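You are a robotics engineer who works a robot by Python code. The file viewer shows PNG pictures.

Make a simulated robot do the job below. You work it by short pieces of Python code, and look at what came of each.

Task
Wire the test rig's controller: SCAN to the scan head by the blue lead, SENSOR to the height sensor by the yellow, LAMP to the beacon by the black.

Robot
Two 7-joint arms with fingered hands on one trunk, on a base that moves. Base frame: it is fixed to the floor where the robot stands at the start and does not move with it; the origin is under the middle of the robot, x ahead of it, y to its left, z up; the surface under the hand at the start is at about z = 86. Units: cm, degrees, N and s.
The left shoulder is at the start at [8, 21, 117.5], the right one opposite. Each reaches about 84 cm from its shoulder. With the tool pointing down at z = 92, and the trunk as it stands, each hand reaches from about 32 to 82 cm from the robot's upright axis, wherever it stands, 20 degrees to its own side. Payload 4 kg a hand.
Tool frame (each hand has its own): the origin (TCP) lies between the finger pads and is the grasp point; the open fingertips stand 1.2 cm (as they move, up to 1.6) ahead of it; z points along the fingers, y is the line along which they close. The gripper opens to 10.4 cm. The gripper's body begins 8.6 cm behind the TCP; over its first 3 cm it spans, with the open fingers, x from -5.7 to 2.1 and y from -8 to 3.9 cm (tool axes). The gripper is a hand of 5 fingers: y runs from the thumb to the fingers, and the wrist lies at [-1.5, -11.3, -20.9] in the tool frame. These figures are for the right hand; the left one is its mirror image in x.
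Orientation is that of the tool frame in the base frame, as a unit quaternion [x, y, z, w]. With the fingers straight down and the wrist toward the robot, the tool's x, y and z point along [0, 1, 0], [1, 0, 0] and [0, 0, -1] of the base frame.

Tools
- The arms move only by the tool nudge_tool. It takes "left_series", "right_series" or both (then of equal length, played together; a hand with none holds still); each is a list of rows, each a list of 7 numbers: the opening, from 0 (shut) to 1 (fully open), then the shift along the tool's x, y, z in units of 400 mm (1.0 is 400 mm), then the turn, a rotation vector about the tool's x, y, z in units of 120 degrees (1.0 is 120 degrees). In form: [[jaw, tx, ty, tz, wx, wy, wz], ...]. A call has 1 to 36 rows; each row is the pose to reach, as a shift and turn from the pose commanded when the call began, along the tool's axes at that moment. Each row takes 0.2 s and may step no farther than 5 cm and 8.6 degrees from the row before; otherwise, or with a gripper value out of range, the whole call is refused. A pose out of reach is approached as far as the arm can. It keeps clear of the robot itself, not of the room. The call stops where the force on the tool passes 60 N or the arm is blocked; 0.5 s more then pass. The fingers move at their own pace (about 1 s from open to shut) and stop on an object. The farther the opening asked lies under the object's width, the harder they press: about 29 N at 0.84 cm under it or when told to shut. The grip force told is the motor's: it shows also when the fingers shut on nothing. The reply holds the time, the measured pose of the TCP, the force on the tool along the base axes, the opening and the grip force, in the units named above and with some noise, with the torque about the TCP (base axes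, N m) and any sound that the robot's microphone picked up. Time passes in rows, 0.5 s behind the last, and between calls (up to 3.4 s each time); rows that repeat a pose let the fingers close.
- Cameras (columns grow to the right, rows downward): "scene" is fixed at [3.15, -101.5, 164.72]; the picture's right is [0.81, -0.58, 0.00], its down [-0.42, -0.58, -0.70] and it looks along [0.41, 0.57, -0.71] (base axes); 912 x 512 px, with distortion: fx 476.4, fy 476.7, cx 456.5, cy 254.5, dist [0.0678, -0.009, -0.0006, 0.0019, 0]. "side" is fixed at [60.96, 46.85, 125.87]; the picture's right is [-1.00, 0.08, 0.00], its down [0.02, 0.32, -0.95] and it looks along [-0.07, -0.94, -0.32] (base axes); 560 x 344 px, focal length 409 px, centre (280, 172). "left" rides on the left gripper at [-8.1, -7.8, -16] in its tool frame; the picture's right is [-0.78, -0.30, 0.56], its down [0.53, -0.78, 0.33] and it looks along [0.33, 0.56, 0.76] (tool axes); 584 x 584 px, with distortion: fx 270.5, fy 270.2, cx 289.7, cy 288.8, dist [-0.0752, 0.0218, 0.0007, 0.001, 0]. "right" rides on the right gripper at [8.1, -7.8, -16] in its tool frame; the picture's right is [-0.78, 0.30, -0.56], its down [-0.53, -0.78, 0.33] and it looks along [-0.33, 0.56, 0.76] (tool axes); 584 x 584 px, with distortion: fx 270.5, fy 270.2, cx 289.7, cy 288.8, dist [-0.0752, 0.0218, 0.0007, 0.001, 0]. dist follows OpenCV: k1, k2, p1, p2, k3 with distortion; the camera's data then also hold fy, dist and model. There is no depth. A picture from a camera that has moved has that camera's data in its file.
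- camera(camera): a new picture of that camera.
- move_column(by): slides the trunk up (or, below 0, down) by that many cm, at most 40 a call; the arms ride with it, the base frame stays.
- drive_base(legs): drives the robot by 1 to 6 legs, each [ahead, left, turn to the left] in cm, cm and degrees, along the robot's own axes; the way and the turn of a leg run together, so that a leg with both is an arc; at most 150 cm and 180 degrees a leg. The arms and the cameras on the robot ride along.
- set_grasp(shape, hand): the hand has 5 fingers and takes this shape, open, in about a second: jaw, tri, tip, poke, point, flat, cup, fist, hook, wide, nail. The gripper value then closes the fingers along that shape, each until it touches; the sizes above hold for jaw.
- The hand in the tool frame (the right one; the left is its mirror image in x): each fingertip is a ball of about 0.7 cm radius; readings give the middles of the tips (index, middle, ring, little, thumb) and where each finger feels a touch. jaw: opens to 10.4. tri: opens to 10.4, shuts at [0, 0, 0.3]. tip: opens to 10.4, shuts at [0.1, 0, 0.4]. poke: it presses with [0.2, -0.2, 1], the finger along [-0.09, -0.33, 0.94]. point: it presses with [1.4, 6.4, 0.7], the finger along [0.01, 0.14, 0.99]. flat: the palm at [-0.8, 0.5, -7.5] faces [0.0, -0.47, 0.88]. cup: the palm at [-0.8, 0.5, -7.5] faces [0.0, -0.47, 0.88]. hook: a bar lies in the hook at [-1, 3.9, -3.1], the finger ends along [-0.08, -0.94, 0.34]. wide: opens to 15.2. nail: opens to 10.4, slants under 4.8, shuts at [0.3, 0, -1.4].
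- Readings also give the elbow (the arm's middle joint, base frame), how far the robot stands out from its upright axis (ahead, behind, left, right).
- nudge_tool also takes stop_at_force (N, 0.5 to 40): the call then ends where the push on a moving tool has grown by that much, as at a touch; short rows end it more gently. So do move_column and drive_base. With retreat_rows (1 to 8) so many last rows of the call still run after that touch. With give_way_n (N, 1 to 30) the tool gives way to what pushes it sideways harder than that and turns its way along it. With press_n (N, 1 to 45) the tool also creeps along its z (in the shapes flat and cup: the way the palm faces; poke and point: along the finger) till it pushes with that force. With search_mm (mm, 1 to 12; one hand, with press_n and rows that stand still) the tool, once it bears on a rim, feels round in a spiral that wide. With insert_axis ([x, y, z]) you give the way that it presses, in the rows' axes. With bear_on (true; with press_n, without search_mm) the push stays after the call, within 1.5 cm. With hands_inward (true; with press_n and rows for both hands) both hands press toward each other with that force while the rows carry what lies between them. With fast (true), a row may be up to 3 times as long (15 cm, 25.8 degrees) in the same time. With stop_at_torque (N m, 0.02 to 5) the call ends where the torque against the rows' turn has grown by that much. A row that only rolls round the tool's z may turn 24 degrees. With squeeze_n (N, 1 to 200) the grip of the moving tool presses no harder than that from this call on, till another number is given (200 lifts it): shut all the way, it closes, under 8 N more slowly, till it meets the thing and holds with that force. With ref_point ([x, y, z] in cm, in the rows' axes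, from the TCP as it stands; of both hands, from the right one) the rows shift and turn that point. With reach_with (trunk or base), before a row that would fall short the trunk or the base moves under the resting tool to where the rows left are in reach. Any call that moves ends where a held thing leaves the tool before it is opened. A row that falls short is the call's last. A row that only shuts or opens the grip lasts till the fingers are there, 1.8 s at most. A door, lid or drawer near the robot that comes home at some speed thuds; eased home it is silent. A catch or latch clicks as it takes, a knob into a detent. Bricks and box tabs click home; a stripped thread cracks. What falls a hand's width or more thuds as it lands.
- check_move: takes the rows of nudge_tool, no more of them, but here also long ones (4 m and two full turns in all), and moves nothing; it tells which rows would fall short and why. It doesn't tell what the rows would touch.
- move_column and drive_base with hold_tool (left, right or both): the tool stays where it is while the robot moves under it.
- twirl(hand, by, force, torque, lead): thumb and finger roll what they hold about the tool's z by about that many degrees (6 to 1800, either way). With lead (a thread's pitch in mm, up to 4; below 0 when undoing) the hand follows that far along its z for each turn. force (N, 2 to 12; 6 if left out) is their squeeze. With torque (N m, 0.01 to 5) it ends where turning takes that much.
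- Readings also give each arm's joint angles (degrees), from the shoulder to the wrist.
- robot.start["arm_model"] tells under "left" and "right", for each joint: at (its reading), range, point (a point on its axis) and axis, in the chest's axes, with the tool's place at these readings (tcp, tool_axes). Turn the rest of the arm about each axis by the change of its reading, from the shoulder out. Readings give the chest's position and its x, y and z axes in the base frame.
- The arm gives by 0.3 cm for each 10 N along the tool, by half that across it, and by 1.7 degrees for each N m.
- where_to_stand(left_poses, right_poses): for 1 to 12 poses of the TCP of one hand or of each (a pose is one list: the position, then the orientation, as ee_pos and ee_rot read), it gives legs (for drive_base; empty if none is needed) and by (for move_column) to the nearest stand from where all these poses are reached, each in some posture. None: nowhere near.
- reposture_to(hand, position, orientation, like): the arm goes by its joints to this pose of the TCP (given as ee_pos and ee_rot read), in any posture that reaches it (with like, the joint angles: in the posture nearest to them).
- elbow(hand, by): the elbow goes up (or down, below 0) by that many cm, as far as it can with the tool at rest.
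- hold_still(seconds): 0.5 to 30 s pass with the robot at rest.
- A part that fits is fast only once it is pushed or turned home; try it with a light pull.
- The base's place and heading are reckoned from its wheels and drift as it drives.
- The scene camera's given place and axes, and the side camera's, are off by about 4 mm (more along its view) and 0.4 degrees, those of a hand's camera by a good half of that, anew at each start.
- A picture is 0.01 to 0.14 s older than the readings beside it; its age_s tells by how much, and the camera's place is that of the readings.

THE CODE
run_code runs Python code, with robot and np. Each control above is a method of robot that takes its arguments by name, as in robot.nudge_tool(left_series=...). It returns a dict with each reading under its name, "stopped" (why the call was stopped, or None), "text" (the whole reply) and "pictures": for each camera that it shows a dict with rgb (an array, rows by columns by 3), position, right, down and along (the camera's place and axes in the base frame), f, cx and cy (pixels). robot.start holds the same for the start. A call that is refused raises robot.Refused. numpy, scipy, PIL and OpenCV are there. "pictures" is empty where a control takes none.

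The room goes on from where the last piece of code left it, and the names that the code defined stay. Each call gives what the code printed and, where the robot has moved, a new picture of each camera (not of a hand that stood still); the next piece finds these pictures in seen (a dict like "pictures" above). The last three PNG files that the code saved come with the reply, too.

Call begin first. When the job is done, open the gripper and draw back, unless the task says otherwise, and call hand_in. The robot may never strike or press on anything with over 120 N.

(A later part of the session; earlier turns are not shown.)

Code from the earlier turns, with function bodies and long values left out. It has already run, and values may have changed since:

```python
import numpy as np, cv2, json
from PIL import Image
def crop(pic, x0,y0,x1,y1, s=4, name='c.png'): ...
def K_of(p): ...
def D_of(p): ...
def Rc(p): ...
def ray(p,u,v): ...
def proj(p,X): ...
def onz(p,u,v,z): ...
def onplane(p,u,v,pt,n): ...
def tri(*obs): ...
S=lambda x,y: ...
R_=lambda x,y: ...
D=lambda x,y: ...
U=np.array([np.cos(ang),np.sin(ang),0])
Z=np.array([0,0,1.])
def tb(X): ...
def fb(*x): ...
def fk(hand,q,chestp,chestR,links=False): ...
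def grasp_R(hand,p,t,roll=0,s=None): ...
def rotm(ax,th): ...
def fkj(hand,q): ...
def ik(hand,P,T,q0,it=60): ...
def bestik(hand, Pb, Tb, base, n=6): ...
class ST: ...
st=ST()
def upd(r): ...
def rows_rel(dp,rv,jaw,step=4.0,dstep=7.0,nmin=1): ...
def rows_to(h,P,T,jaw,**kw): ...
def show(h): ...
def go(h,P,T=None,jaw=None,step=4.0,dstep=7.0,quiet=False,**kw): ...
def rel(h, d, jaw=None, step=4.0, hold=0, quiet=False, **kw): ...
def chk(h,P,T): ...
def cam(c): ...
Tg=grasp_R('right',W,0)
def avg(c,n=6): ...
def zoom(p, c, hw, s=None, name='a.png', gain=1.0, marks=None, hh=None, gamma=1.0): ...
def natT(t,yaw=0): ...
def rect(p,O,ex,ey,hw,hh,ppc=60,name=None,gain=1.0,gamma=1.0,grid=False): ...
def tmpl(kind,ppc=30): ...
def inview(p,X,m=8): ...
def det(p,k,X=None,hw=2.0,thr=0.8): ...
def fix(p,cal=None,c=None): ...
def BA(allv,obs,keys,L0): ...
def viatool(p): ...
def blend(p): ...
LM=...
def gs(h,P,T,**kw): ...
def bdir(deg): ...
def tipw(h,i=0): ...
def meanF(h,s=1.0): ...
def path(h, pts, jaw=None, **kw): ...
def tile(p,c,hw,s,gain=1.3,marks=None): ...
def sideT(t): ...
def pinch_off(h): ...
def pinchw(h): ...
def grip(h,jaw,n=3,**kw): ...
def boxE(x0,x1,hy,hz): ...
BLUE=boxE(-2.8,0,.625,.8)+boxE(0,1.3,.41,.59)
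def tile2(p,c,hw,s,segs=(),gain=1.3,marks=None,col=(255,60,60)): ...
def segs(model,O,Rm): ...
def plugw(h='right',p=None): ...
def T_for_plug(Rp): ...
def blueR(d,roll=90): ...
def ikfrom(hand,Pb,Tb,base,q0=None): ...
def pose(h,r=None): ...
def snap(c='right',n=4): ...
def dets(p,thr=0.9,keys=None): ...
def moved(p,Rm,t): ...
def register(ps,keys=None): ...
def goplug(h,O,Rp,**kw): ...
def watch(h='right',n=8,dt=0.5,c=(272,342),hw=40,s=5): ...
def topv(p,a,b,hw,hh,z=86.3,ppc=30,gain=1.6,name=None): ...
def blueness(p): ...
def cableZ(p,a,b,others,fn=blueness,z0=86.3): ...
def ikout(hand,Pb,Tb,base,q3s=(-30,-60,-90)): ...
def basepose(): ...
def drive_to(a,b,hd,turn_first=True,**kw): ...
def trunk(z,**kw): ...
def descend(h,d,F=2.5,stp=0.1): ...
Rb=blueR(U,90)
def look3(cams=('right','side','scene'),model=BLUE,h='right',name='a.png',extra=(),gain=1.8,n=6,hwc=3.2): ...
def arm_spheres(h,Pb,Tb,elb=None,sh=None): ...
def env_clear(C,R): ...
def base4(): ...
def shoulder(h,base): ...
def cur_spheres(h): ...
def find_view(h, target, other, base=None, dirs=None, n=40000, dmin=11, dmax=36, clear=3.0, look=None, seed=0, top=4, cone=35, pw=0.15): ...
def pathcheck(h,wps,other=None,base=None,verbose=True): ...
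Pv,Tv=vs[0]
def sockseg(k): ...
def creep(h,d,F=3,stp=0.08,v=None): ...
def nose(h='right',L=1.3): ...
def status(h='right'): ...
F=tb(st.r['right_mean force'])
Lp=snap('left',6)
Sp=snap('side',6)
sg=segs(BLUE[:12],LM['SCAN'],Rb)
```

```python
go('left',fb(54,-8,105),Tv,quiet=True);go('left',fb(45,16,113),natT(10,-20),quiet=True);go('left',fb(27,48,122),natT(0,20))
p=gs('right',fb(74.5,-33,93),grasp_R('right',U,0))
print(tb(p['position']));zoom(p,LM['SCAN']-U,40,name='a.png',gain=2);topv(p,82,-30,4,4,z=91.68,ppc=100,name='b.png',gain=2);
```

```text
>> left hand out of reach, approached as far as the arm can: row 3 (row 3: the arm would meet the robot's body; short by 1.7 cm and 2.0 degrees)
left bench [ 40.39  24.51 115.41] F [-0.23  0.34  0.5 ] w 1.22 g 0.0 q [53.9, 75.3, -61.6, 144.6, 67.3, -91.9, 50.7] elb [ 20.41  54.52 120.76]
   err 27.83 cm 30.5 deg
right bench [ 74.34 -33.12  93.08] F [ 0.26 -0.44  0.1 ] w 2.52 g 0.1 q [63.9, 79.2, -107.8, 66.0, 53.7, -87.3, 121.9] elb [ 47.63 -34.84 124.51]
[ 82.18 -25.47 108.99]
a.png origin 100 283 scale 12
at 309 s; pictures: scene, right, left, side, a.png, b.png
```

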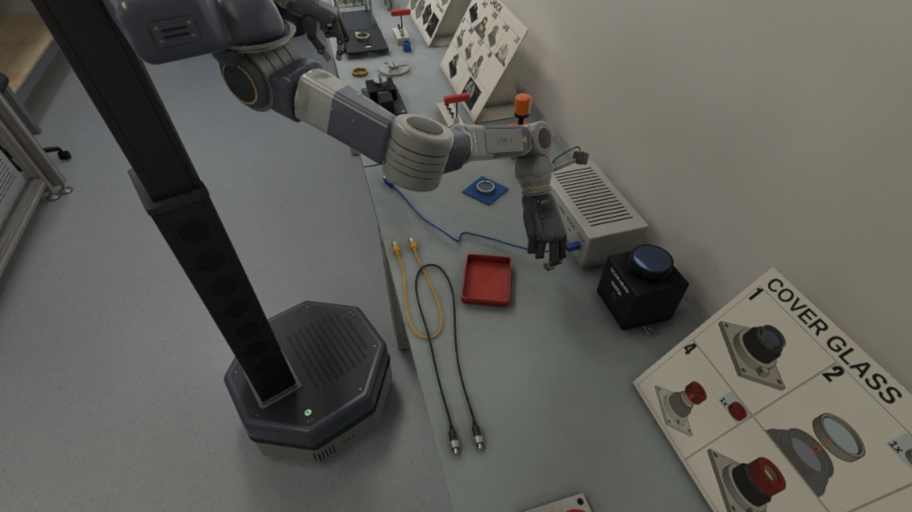

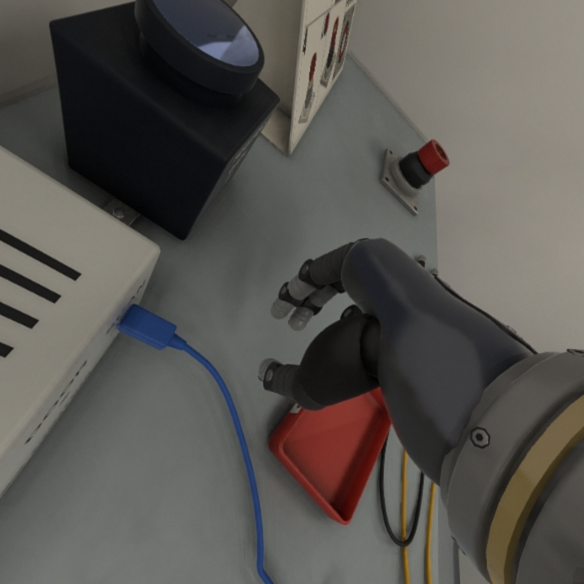

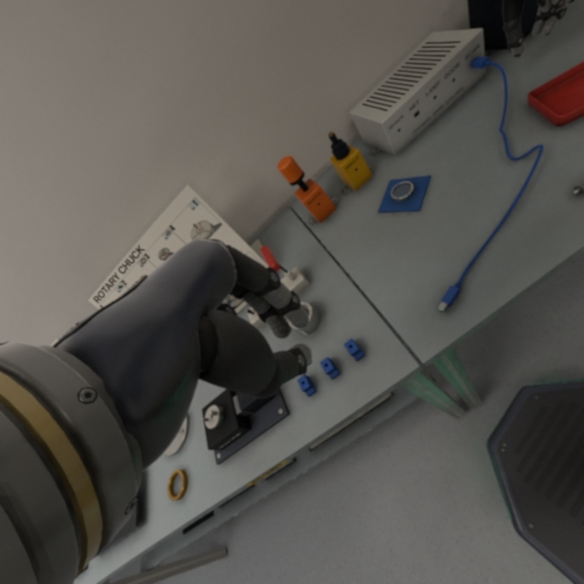

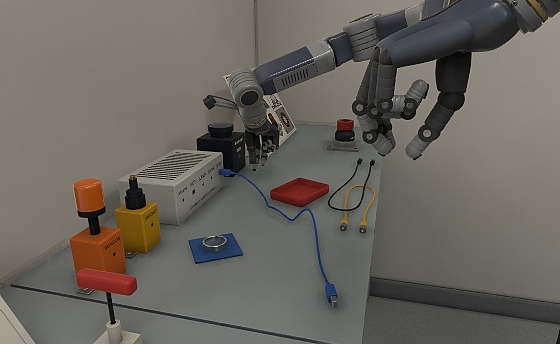

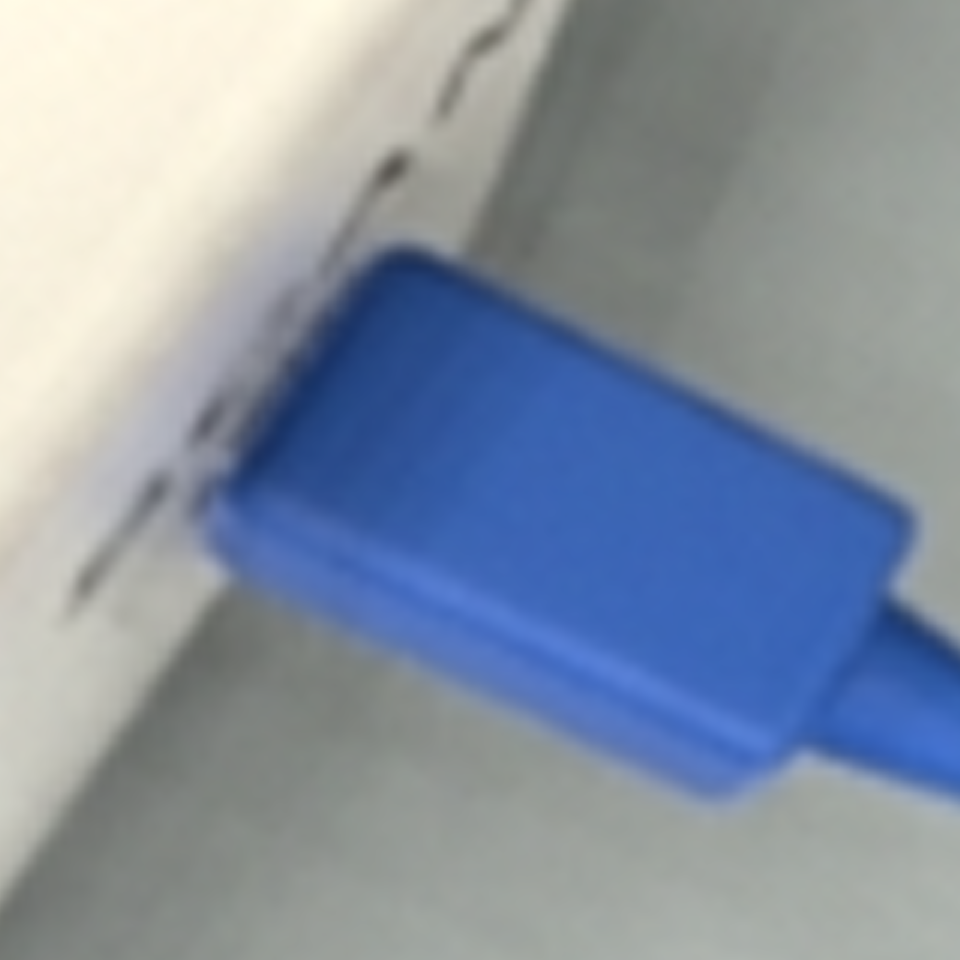

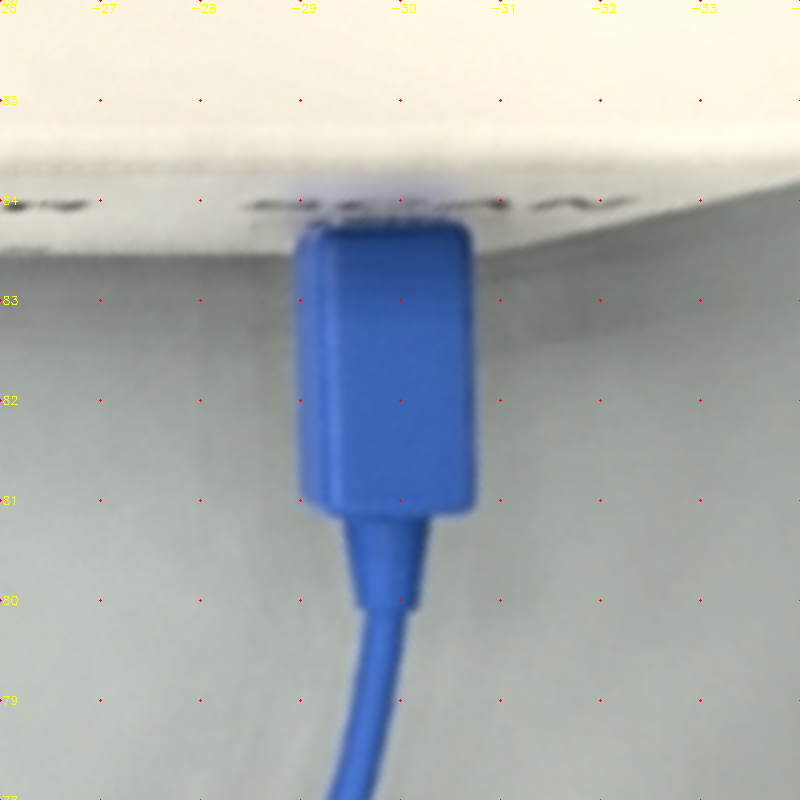

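```python
def safego(h,wps,minclear=2.0,**kw):
    for P,T in wps:
        w=pathcheck(h,[(P,T)],verbose=False)[0];t=robot.check_move(**{h+'_series':rows_to(h,P,T,st.jaw[h])[:36]})['text']
        if w[0]<minclear or w[2]<0.5 or not t.startswith('every'):
            print('NOT MOVED',tb(P),w,t[:400]);return False
        r=go(h,P,T,quiet=True,**kw)
        if r.get('stopped'): return False
    show(h);return True
go('right',fb(70,-33,108),grasp_R('right',bdir(20),0),quiet=True)
safego('left',[(fb(46,34,120),natT(10,10)),(fb(29,50,123),natT(0,20))])
safego('right',[(fb(66,-25,112),grasp_R('right',bdir(80),0))])
drive_to(0,0,19.5);trunk(118)
show('right');show('left')
```

```text
left bench [ 29.02  49.79 123.18] F [-0.69 -0.14  0.5 ] w 1.22 g 0.0 q [97.0, 76.4, -36.4, 120.5, 93.0, -107.3, 15.9] elb [ -0.55  51.58 120.83]
right bench [ 66.12 -25.25 111.8 ] F [-0.21 -0.6   0.5 ] w 2.52 g 0.0 q [100.7, 100.6, -88.8, 114.2, 72.0, -61.4, 51.7] elb [ 30.72 -42.59 134.89]
base [ 0.08 -0.2  18.79] chest z 129.49
chest z 118.01
right bench [ 52.67 -29.75 100.42] F [ 0.58 -0.43  0.4 ] w 2.52 g 0.1 q [100.8, 100.5, -88.7, 114.2, 71.9, -61.5, 51.7] elb [ 16.83 -46.29 123.43]
left bench [ 17.13  46.08 111.7 ] F [0.  0.  0.6] w 1.22 g 0.1 q [96.8, 76.3, -36.6, 120.7, 92.6, -107.3, 16.0] elb [-12.44  48.62 109.31]
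at 320 s; pictures: scene, right, left, side
```

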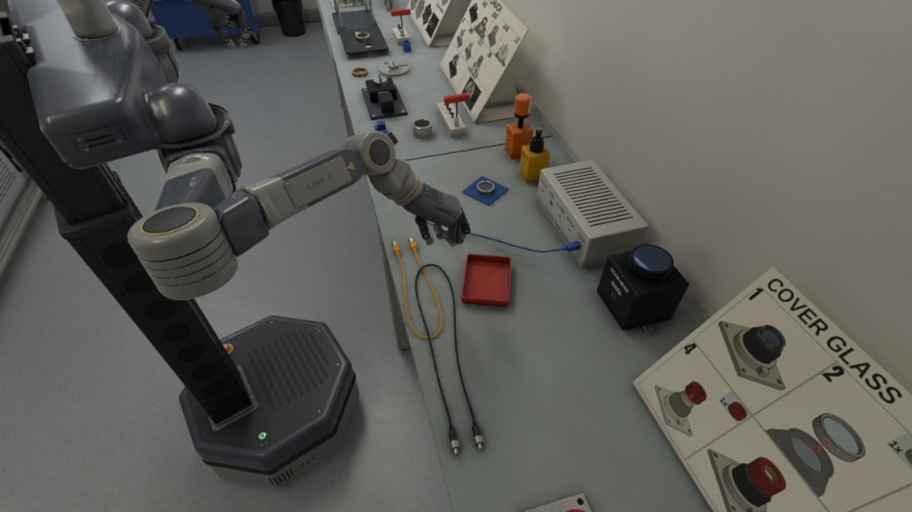

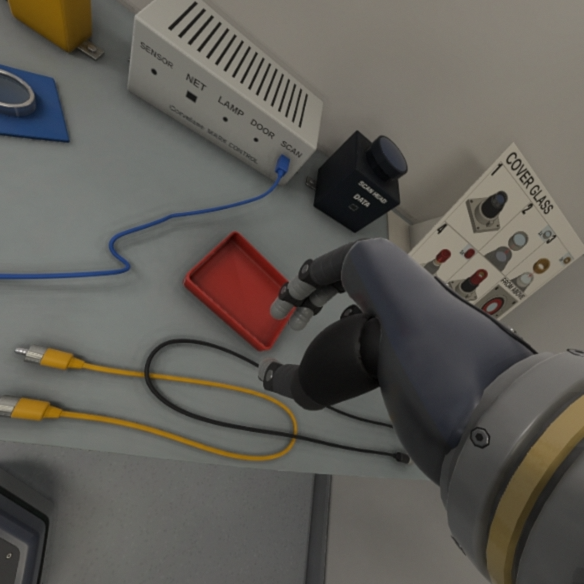

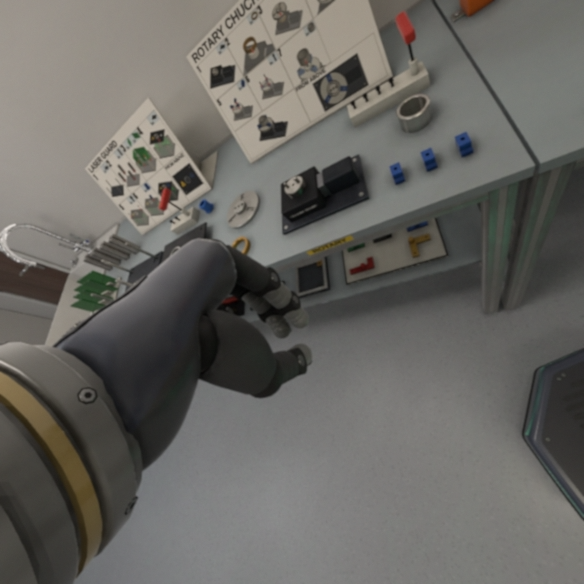

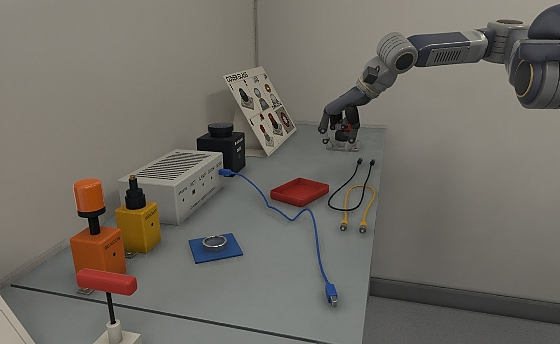

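```python
Ra=snap();Y1=gs('right',fb(52,-22,93),Tg);register([Ra,Y1],keys=['SENSOR','NET','LAMP','DOOR','DATA','HEIGHT','BEACON'])
Y1=snap(n=8);topv(Y1,47,-15,5,5,z=86.8,ppc=100,name='a.png',gain=1.5)
r=upd(robot.set_grasp(shape='tip',hand='right'));grip('right',0.0,n=6,squeeze_n=4)
p=gs('right',fb(51,2,92),Tg);topv(p,48.5,8,5,5,z=87.65,ppc=90,name='b.png');
```

```text
right bench [ 52.23 -21.81  92.87] F [-0.29  0.53 -0.8 ] w 2.52 g 0.1 q [91.6, 90.3, -100.6, 118.9, 53.6, -57.4, 58.9] elb [ 21.66 -46.28 118.59]
reg [ 0.06  0.12 -0.16  0.05] rms 0.3628267827788561 [['SENSOR', 'NET', 'LAMP', 'DOOR', 'DATA'], ['SENSOR', 'NET', 'LAMP', 'DOOR', 'DATA']]
w 0.0 g 4.4 tips [0.21, 0.36, 0.46] [-1.0, -0.45, -4.99] [0.0, -0.66, 0.29] touch None F [-0.01  0.11 -0.03]
right bench [50.76  2.02 92.18] F [0.4  0.36 0.2 ] w 0.0 g 4.2 q [40.1, 84.6, -97.1, 111.7, 45.2, -87.1, 93.6] elb [ 41.67 -29.46 115.3 ]
at 330 s; pictures: scene, right, side, a.png, b.png
```

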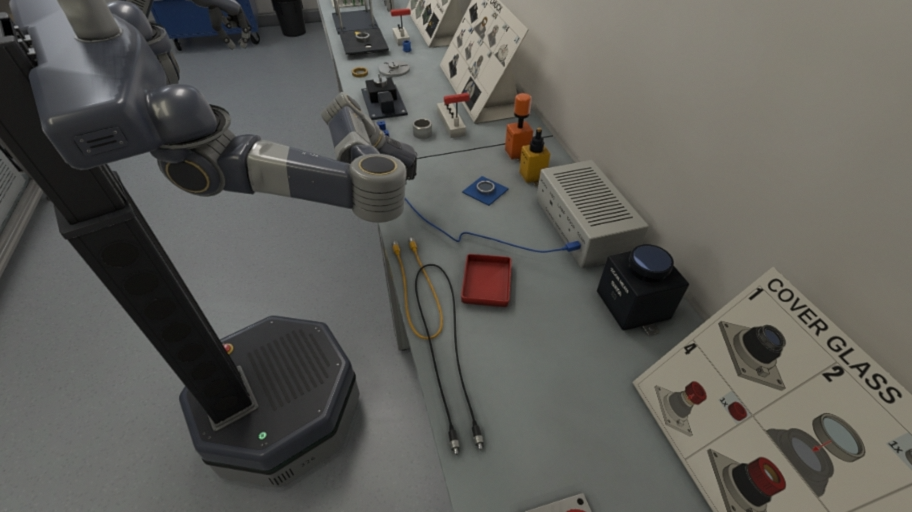

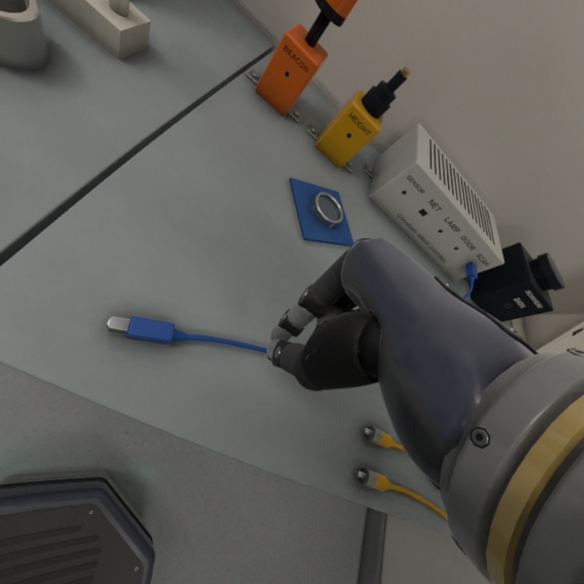

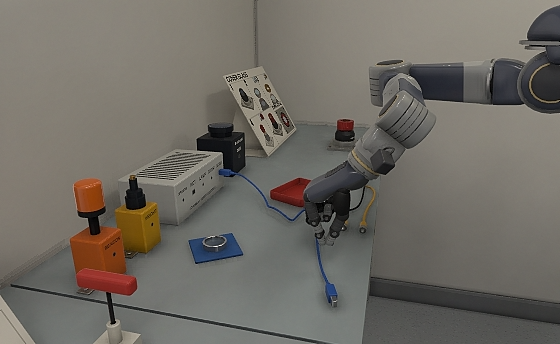

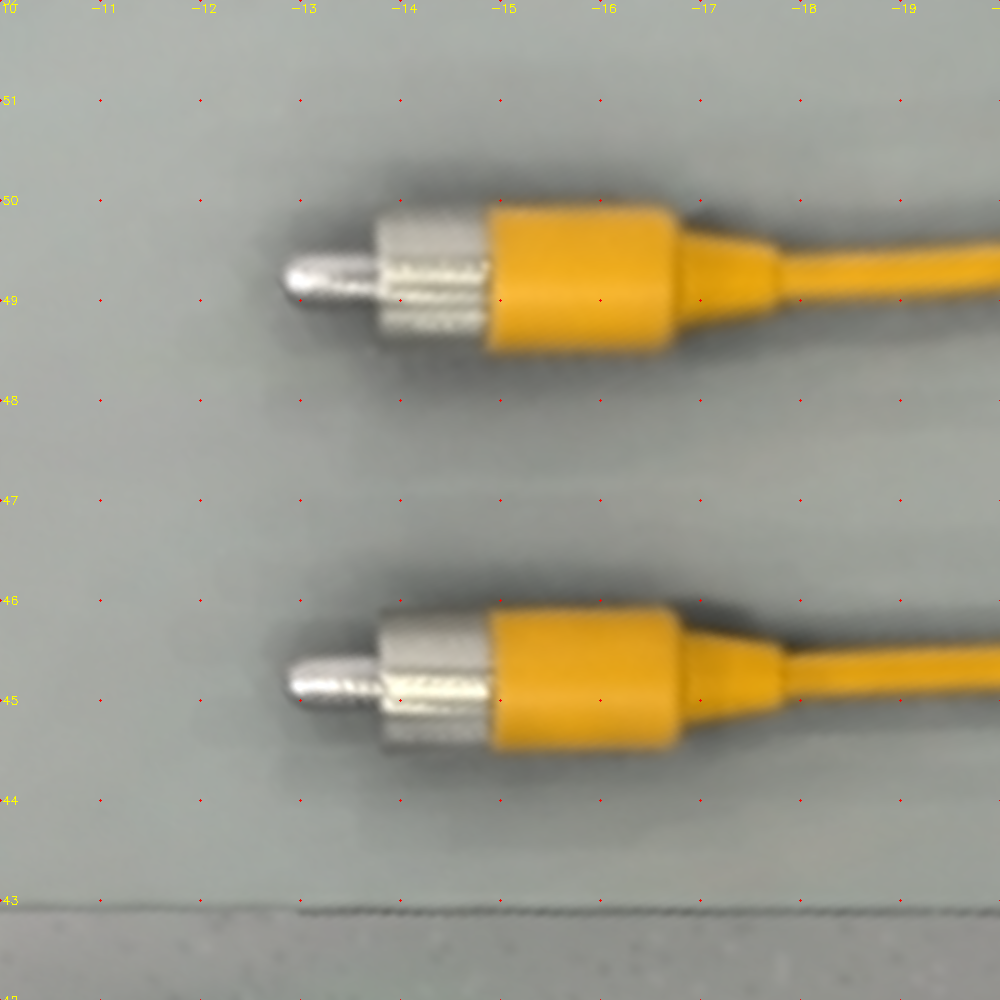

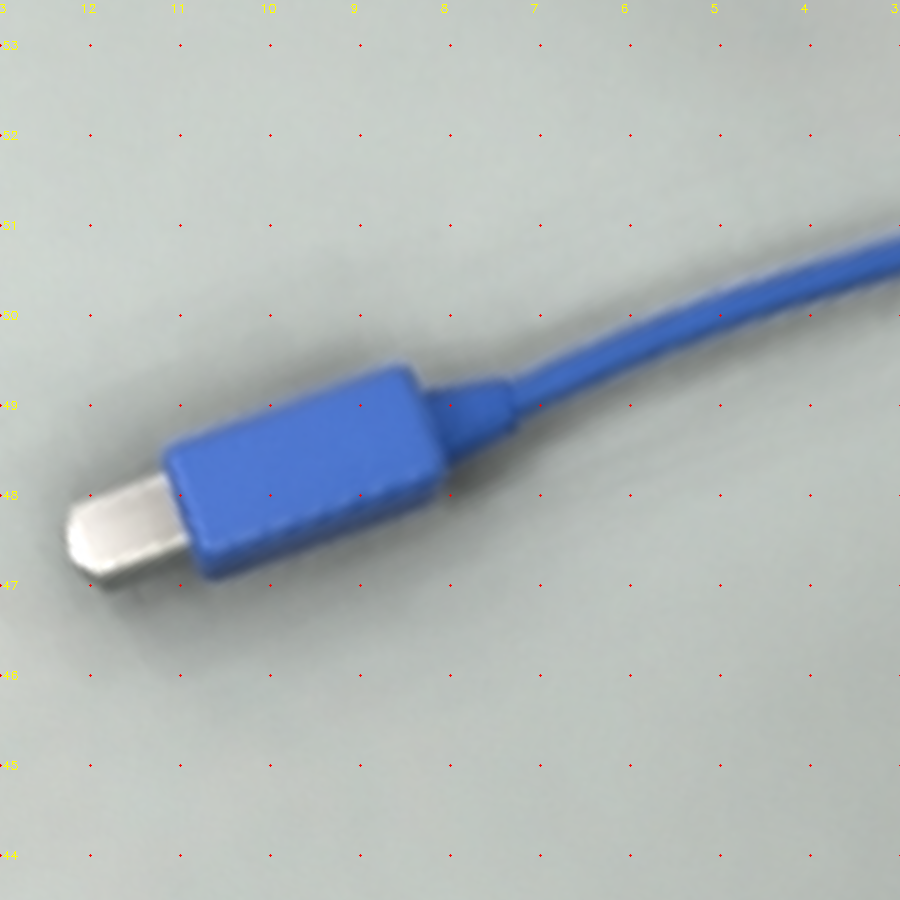

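```python
pd=bdir(108.6);n2=bdir(18.6);Tp=grasp_R('right',pd,0);C2=fb(48.42,9.62,87.65);E=C2+n2*0.625
off=np.array([0.1,0.36,0.46])
p=gs('right',E+n2*0.2+Z*(0.7+0.7)-Tp@off,Tp);print(tb(tipw('right',0))-tb(E))
ims=[tile(snap('side'),C2-n2*.7,25,7)]
r=path('right',[Z*0]*8,press_n=3);print(tb(r['right_wrist_force']),tb(tipw('right'))-tb(E),r.get('right_touch'));ims.append(tile(snap('side'),C2-n2*.7,25,7))
for k in range(2):
    r=path('right',[(-n2*0.9)*j/12 for j in range(1,13)],press_n=3)
    print(tb(r['right_wrist_force']),tb(tipw('right'))-tb(E),r.get('right_touch'));ims.append(tile(snap('side'),C2-n2*.7,25,7))
Image.fromarray(np.hstack(ims)).save('a.png')
```

```text
right bench [48.6   9.81 89.31] F [-0.09 -0.03 -0.1 ] w 0.0 g 3.9 q [30.5, 81.6, -100.5, 106.0, 41.9, -76.5, 84.6] elb [ 43.43 -24.94 113.69]
[-0.17  0.29  1.28]
[-0.69 -0.14  4.1 ] [-0.03  0.33  0.79] [None, None, None, None, [0.14, -0.59, 0.83]]
[1.35 0.69 3.8 ] [-0.79  0.04  0.64] None
[1.54 0.76 2.8 ] [-1.75 -0.3   0.48] None
at 339 s; pictures: scene, right, side, a.png
```

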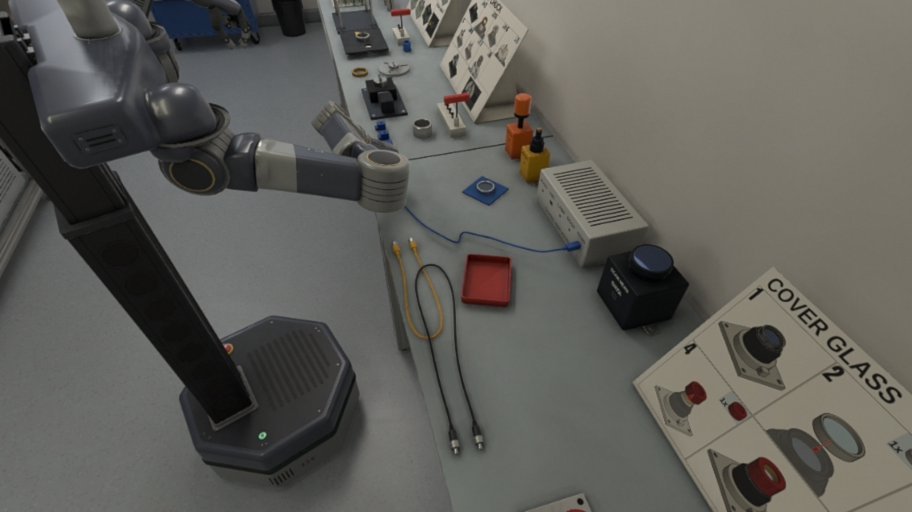

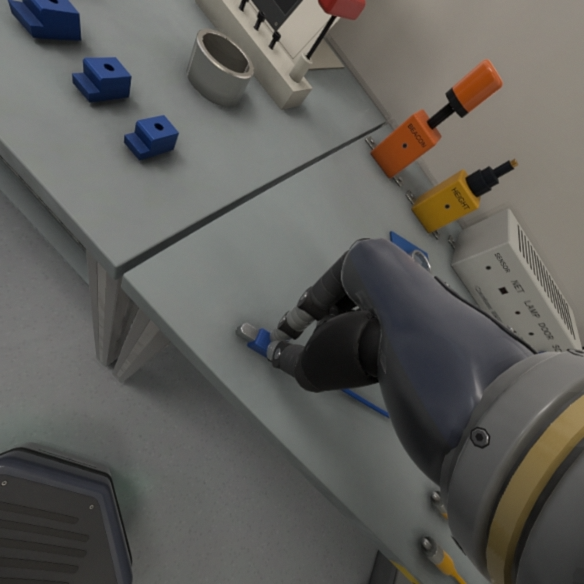

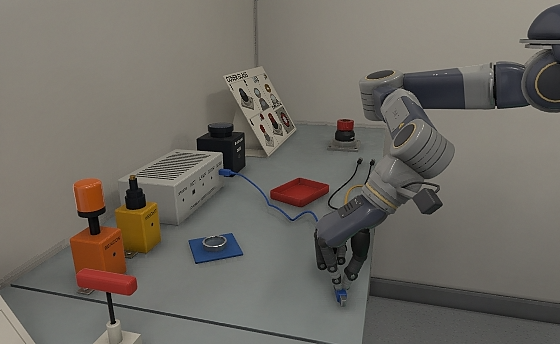

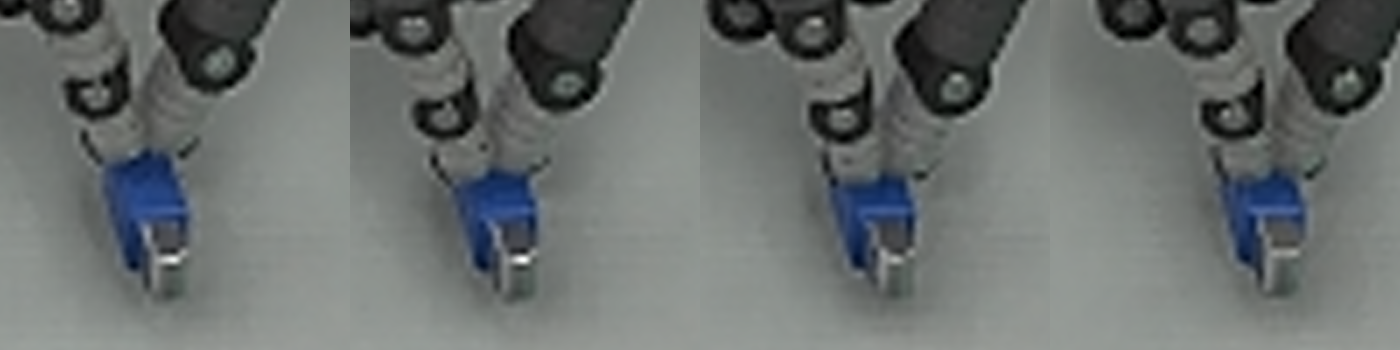

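```python
r=path('right',[(n2*3.6)*j/24 for j in range(1,25)],press_n=3);print(tb(r['right_wrist_force']),tb(tipw('right'))-tb(E))
rel('right',[0,0,3],step=0.6,quiet=True)
p=gs('right',fb(53,3,92),Tp);topv(p,50,10,5,5,z=87.65,ppc=90,name='b.png');
Image.fromarray(tile(snap('side'),C2+n2*1.8,25,14)).save('a.png')
```

```text
[-0.76 -1.75  3.3 ] [1.43 0.73 0.63]
right bench [53.07  2.85 92.04] F [-0.02 -0.54 -0.1 ] w 0.0 g 4.0 q [46.2, 85.0, -96.5, 108.5, 48.4, -70.4, 70.9] elb [ 40.11 -32.38 115.  ]
at 347 s; pictures: scene, right, side, b.png, a.png
```

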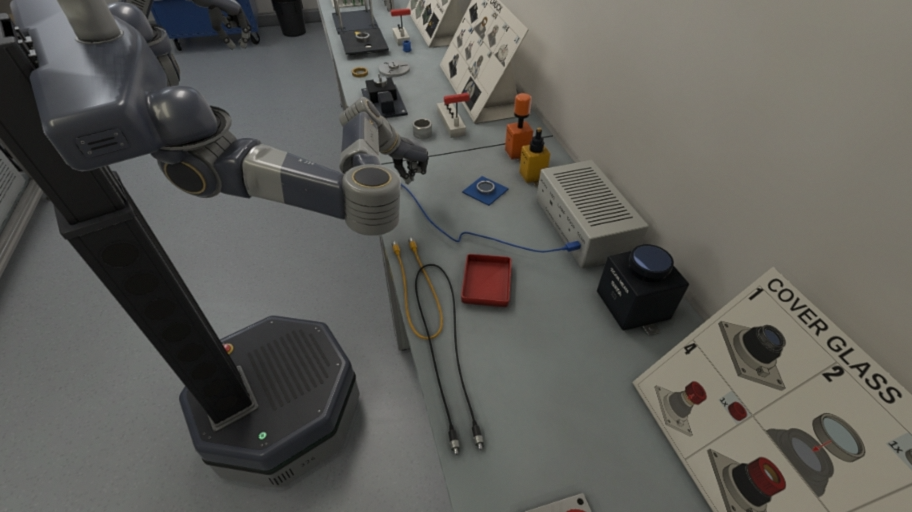

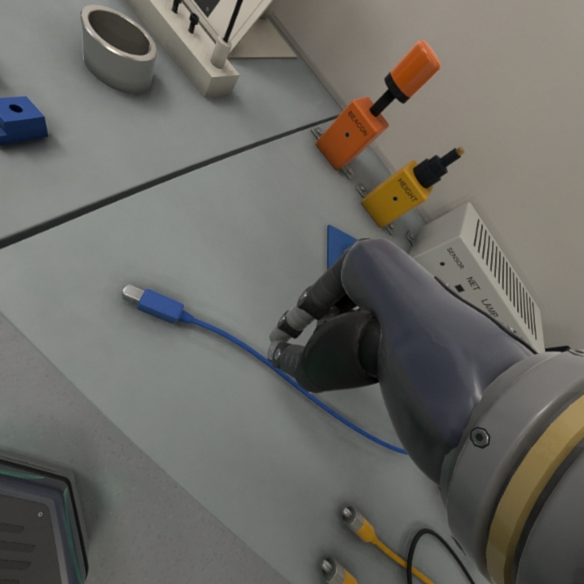

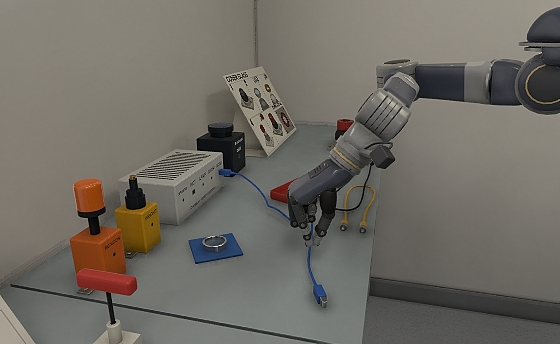

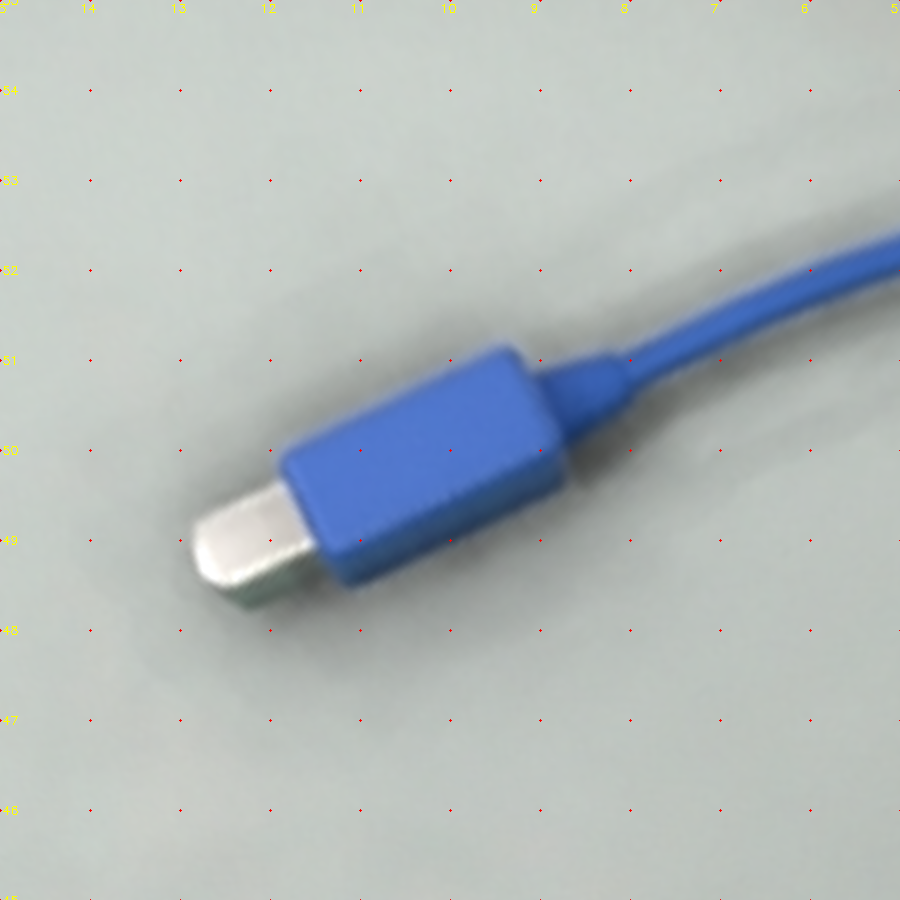

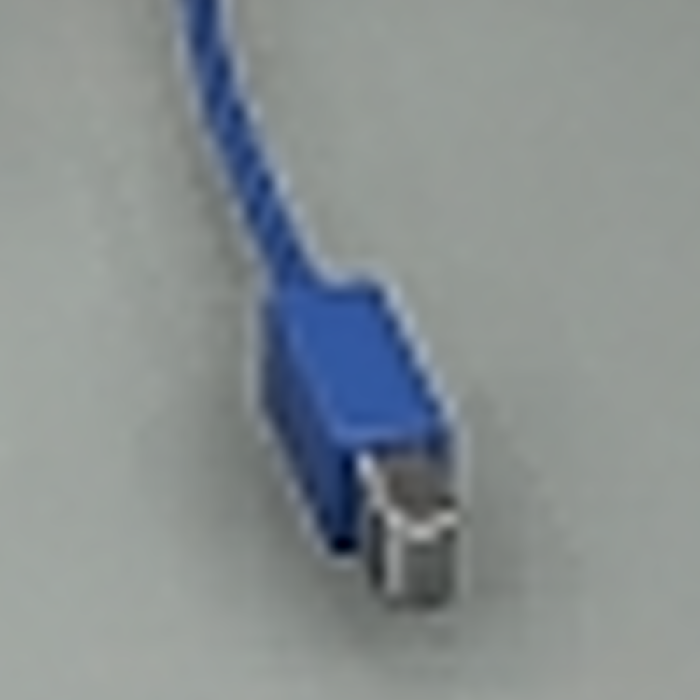

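```python
pd=bdir(116.2);n2=bdir(26.2);Tp=grasp_R('right',pd,0,roll=-22);C2=fb(50.0,10.33,87.65)
off=np.array([0.05,-0.66,0.29])
print(safego('right',[(C2-n2*0.15+Z*(0.85+0.8)-Tp@off,Tp)],minclear=-1));upd(robot.hold_still(seconds=0.5));print(tb(tipw('right',4))-tb(C2))
dn=(Tp.T@-Z).tolist()
ims=[tile(snap('side'),C2-n2*.7,25,6)]
r=path('right',[Z*0]*8,press_n=3,insert_axis=dn);print(tb(r['right_wrist_force']),tb(tipw('right',4))-tb(C2),r.get('right_touch'));ims.append(tile(snap('side'),C2-n2*.7,25,6))
for k in range(3):
    r=path('right',[(-n2*0.7)*j/10 for j in range(1,11)],press_n=3,insert_axis=dn)
    print(tb(r['right_wrist_force']),tb(tipw('right',4))-tb(C2),r.get('right_touch'));ims.append(tile(snap('side'),C2-n2*.7,25,6))
Image.fromarray(np.hstack(ims)).save('a.png')
```

```text
right bench [50.39 10.5  89.8 ] F [-0.03  0.09  0.6 ] w 0.0 g 3.7 q [38.0, 72.0, -109.3, 113.8, 4.9, -71.2, 89.8] elb [ 41.31 -28.17 108.94]
True
[-0.09 -0.15  1.58]
[-0.42  0.59  1.9 ] [-0.17 -0.22  0.86] None
[-0.19 -0.07  4.4 ] [-0.67 -0.42  0.86] None
[-1.59 -1.2   1.7 ] [-1.5  -0.68  0.8 ] None
[0.37 0.77 0.  ] [-1.98 -1.17  0.45] None
at 358 s; pictures: scene, right, side, a.png
```

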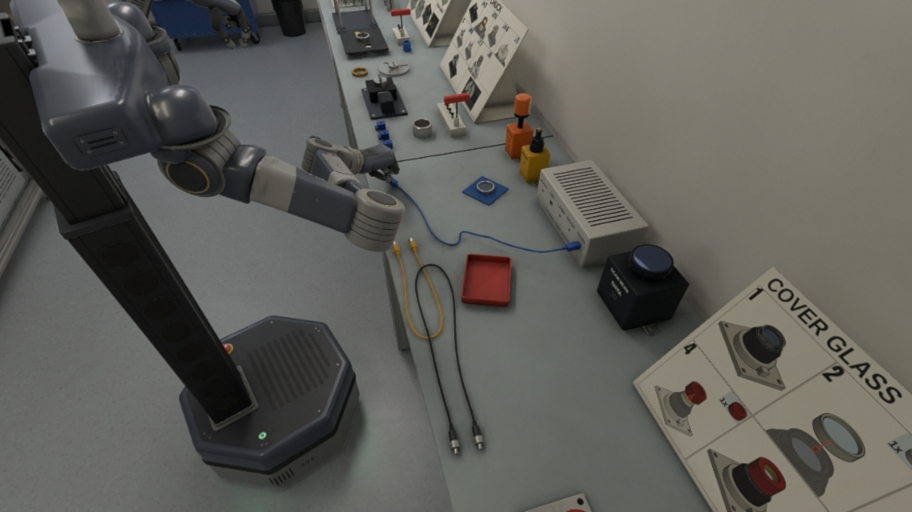

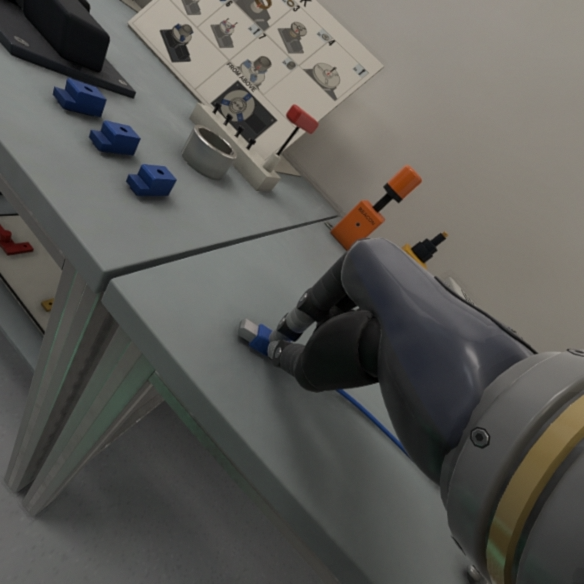

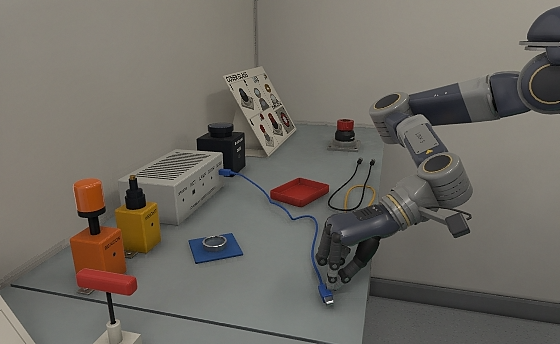

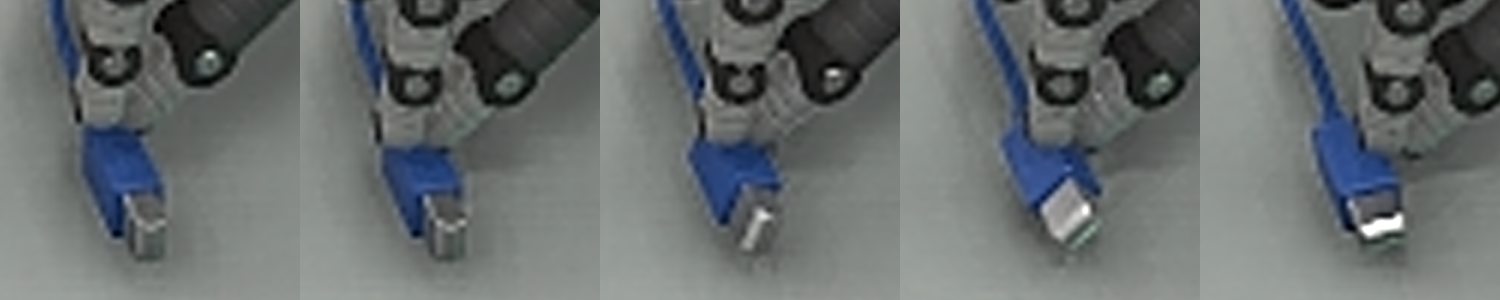

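```python
rel('right',[0,0,4],step=0.8,quiet=True)
go('right',fb(52,3,94),grasp_R('right',pd,7),quiet=True)
r=upd(robot.set_grasp(shape='tri',hand='right'));grip('right',0.25,n=5,squeeze_n=16)
p=gs('right',fb(51.5,4,91.5),grasp_R('right',pd,7));topv(p,49,10,5,5,z=87.3,ppc=90,name='b.png');
Image.fromarray(tile(snap('side'),C2-n2*1.4,25,14)).save('a.png')
```

```text
w 2.71 g 0.1 tips [0.83, 1.97, 0.47] [-0.81, 1.93, 0.43] [0.06, -2.13, 0.3] touch None F [-0.05 -0.04 -0.13]
right bench [51.48  3.93 91.72] F [ 0.98 -0.08  0.4 ] w 2.7 g 0.0 q [51.2, 84.6, -96.7, 110.0, 53.9, -59.8, 63.9] elb [ 38.79 -34.52 114.01]
at 368 s; pictures: scene, right, side, b.png, a.png
```

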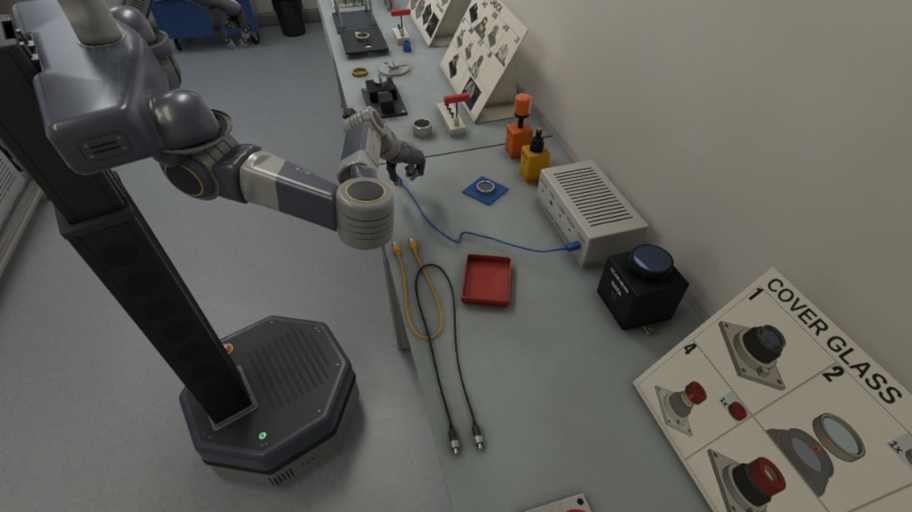

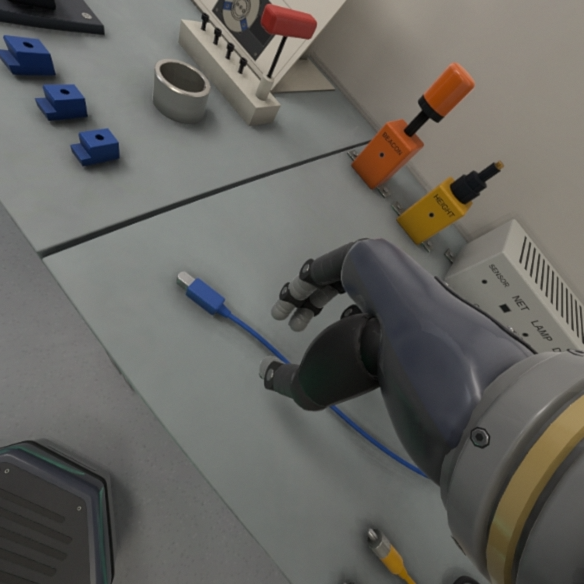

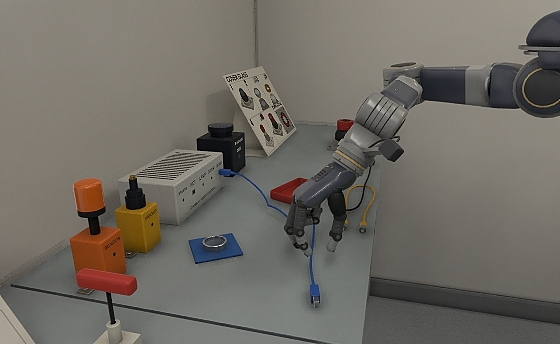

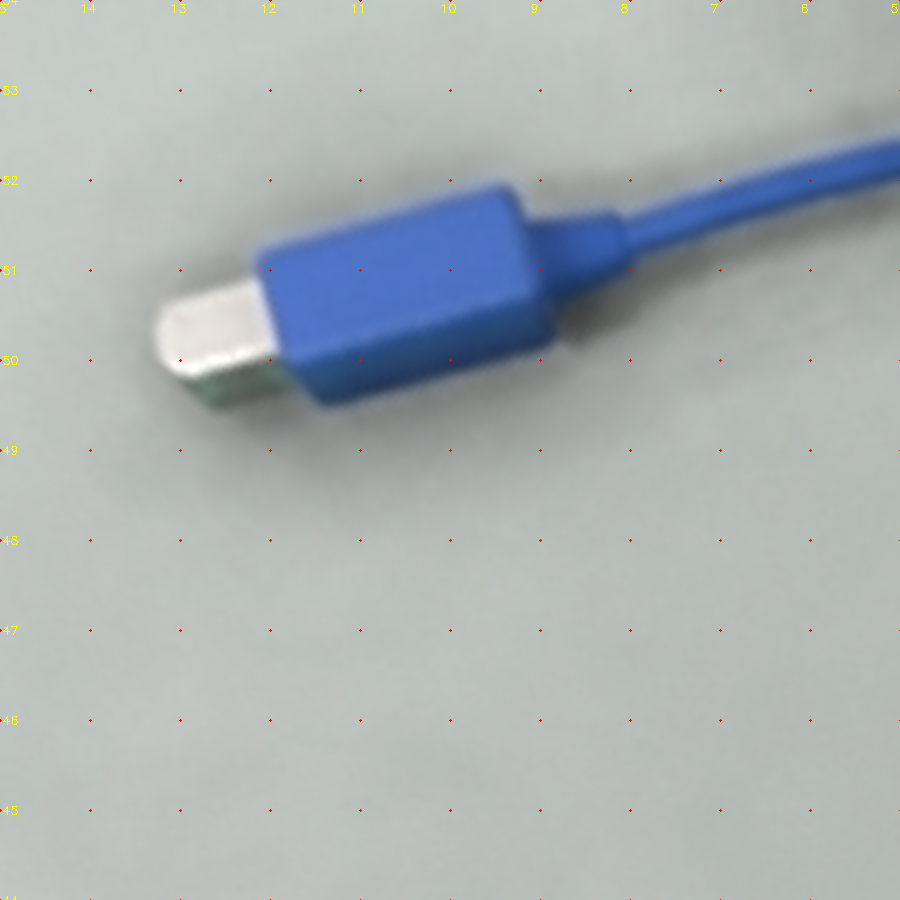

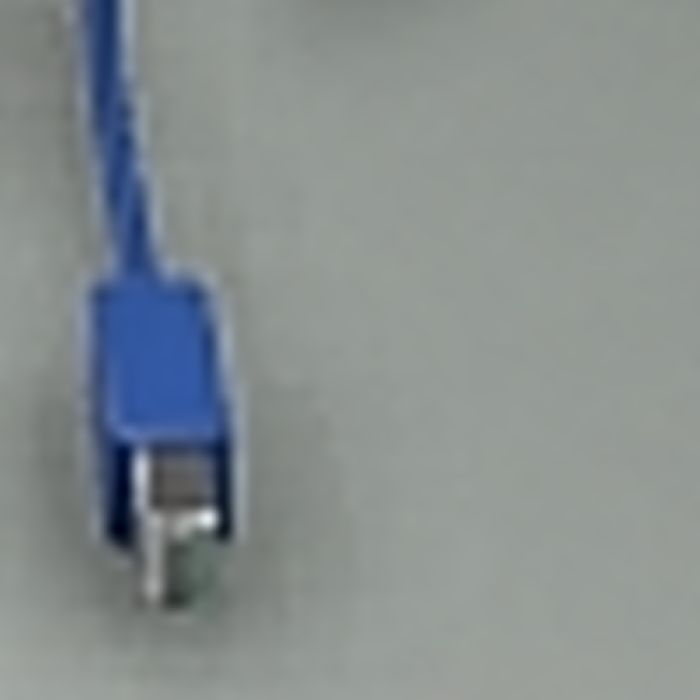

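```python
r=upd(robot.set_grasp(shape='tip',hand='right'));grip('right',0.0,n=6,squeeze_n=4)
pd=bdir(104.6);n2=bdir(14.6);Tp=grasp_R('right',pd,0,roll=22);C2=fb(50.87,10.55,87.65)
off=np.array(st.r['right_fingertips'][0])
print(safego('right',[(C2+n2*0.15+Z*(0.75+0.8)-Tp@off,Tp)],minclear=-1));upd(robot.hold_still(seconds=0.5));print(tb(tipw('right',0))-tb(C2))
dn=(Tp.T@-Z).tolist()
r=path('right',[Z*0]*8,press_n=3,insert_axis=dn);print(tb(r['right_wrist_force']),tb(tipw('right',0))-tb(C2),r.get('right_touch'));ims=[tile(snap('side'),C2+n2*.7,25,6)]
for k in range(4):
    r=path('right',[(n2*0.55)*j/8 for j in range(1,9)],press_n=3,insert_axis=dn)
    print(tb(r['right_wrist_force']),tb(tipw('right',0))-tb(C2),r.get('right_touch'));ims.append(tile(snap('side'),C2+n2*.7,25,6))
Image.fromarray(np.hstack(ims)).save('a.png')
```

```text
w 0.0 g 0.0 tips [0.18, 0.32, 0.34] [-0.9, -0.37, -4.67] [0.0, -1.11, 0.35] touch None F [-0.01 -0.03 -0.06]
right bench [50.99 10.4  89.56] F [-0.2   0.57  0.2 ] w 0.0 g 4.0 q [24.1, 87.4, -94.5, 83.1, 74.1, -78.6, 65.6] elb [ 44.4  -21.71 116.03]
True
[0.28 0.11 1.48]
[-0.18 -0.7   3.1 ] [0.15 0.24 0.72] None
[ 0.07 -0.19  3.3 ] [0.77 0.35 0.85] None
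[-0.42 -1.21  1.1 ] [1.23 0.51 0.67] None
[0.61 0.96 1.4 ] [1.98 0.62 0.67] None
[0.31 0.32 2.2 ] [2.55 0.81 0.57] None
at 388 s; pictures: scene, right, side, a.png
```

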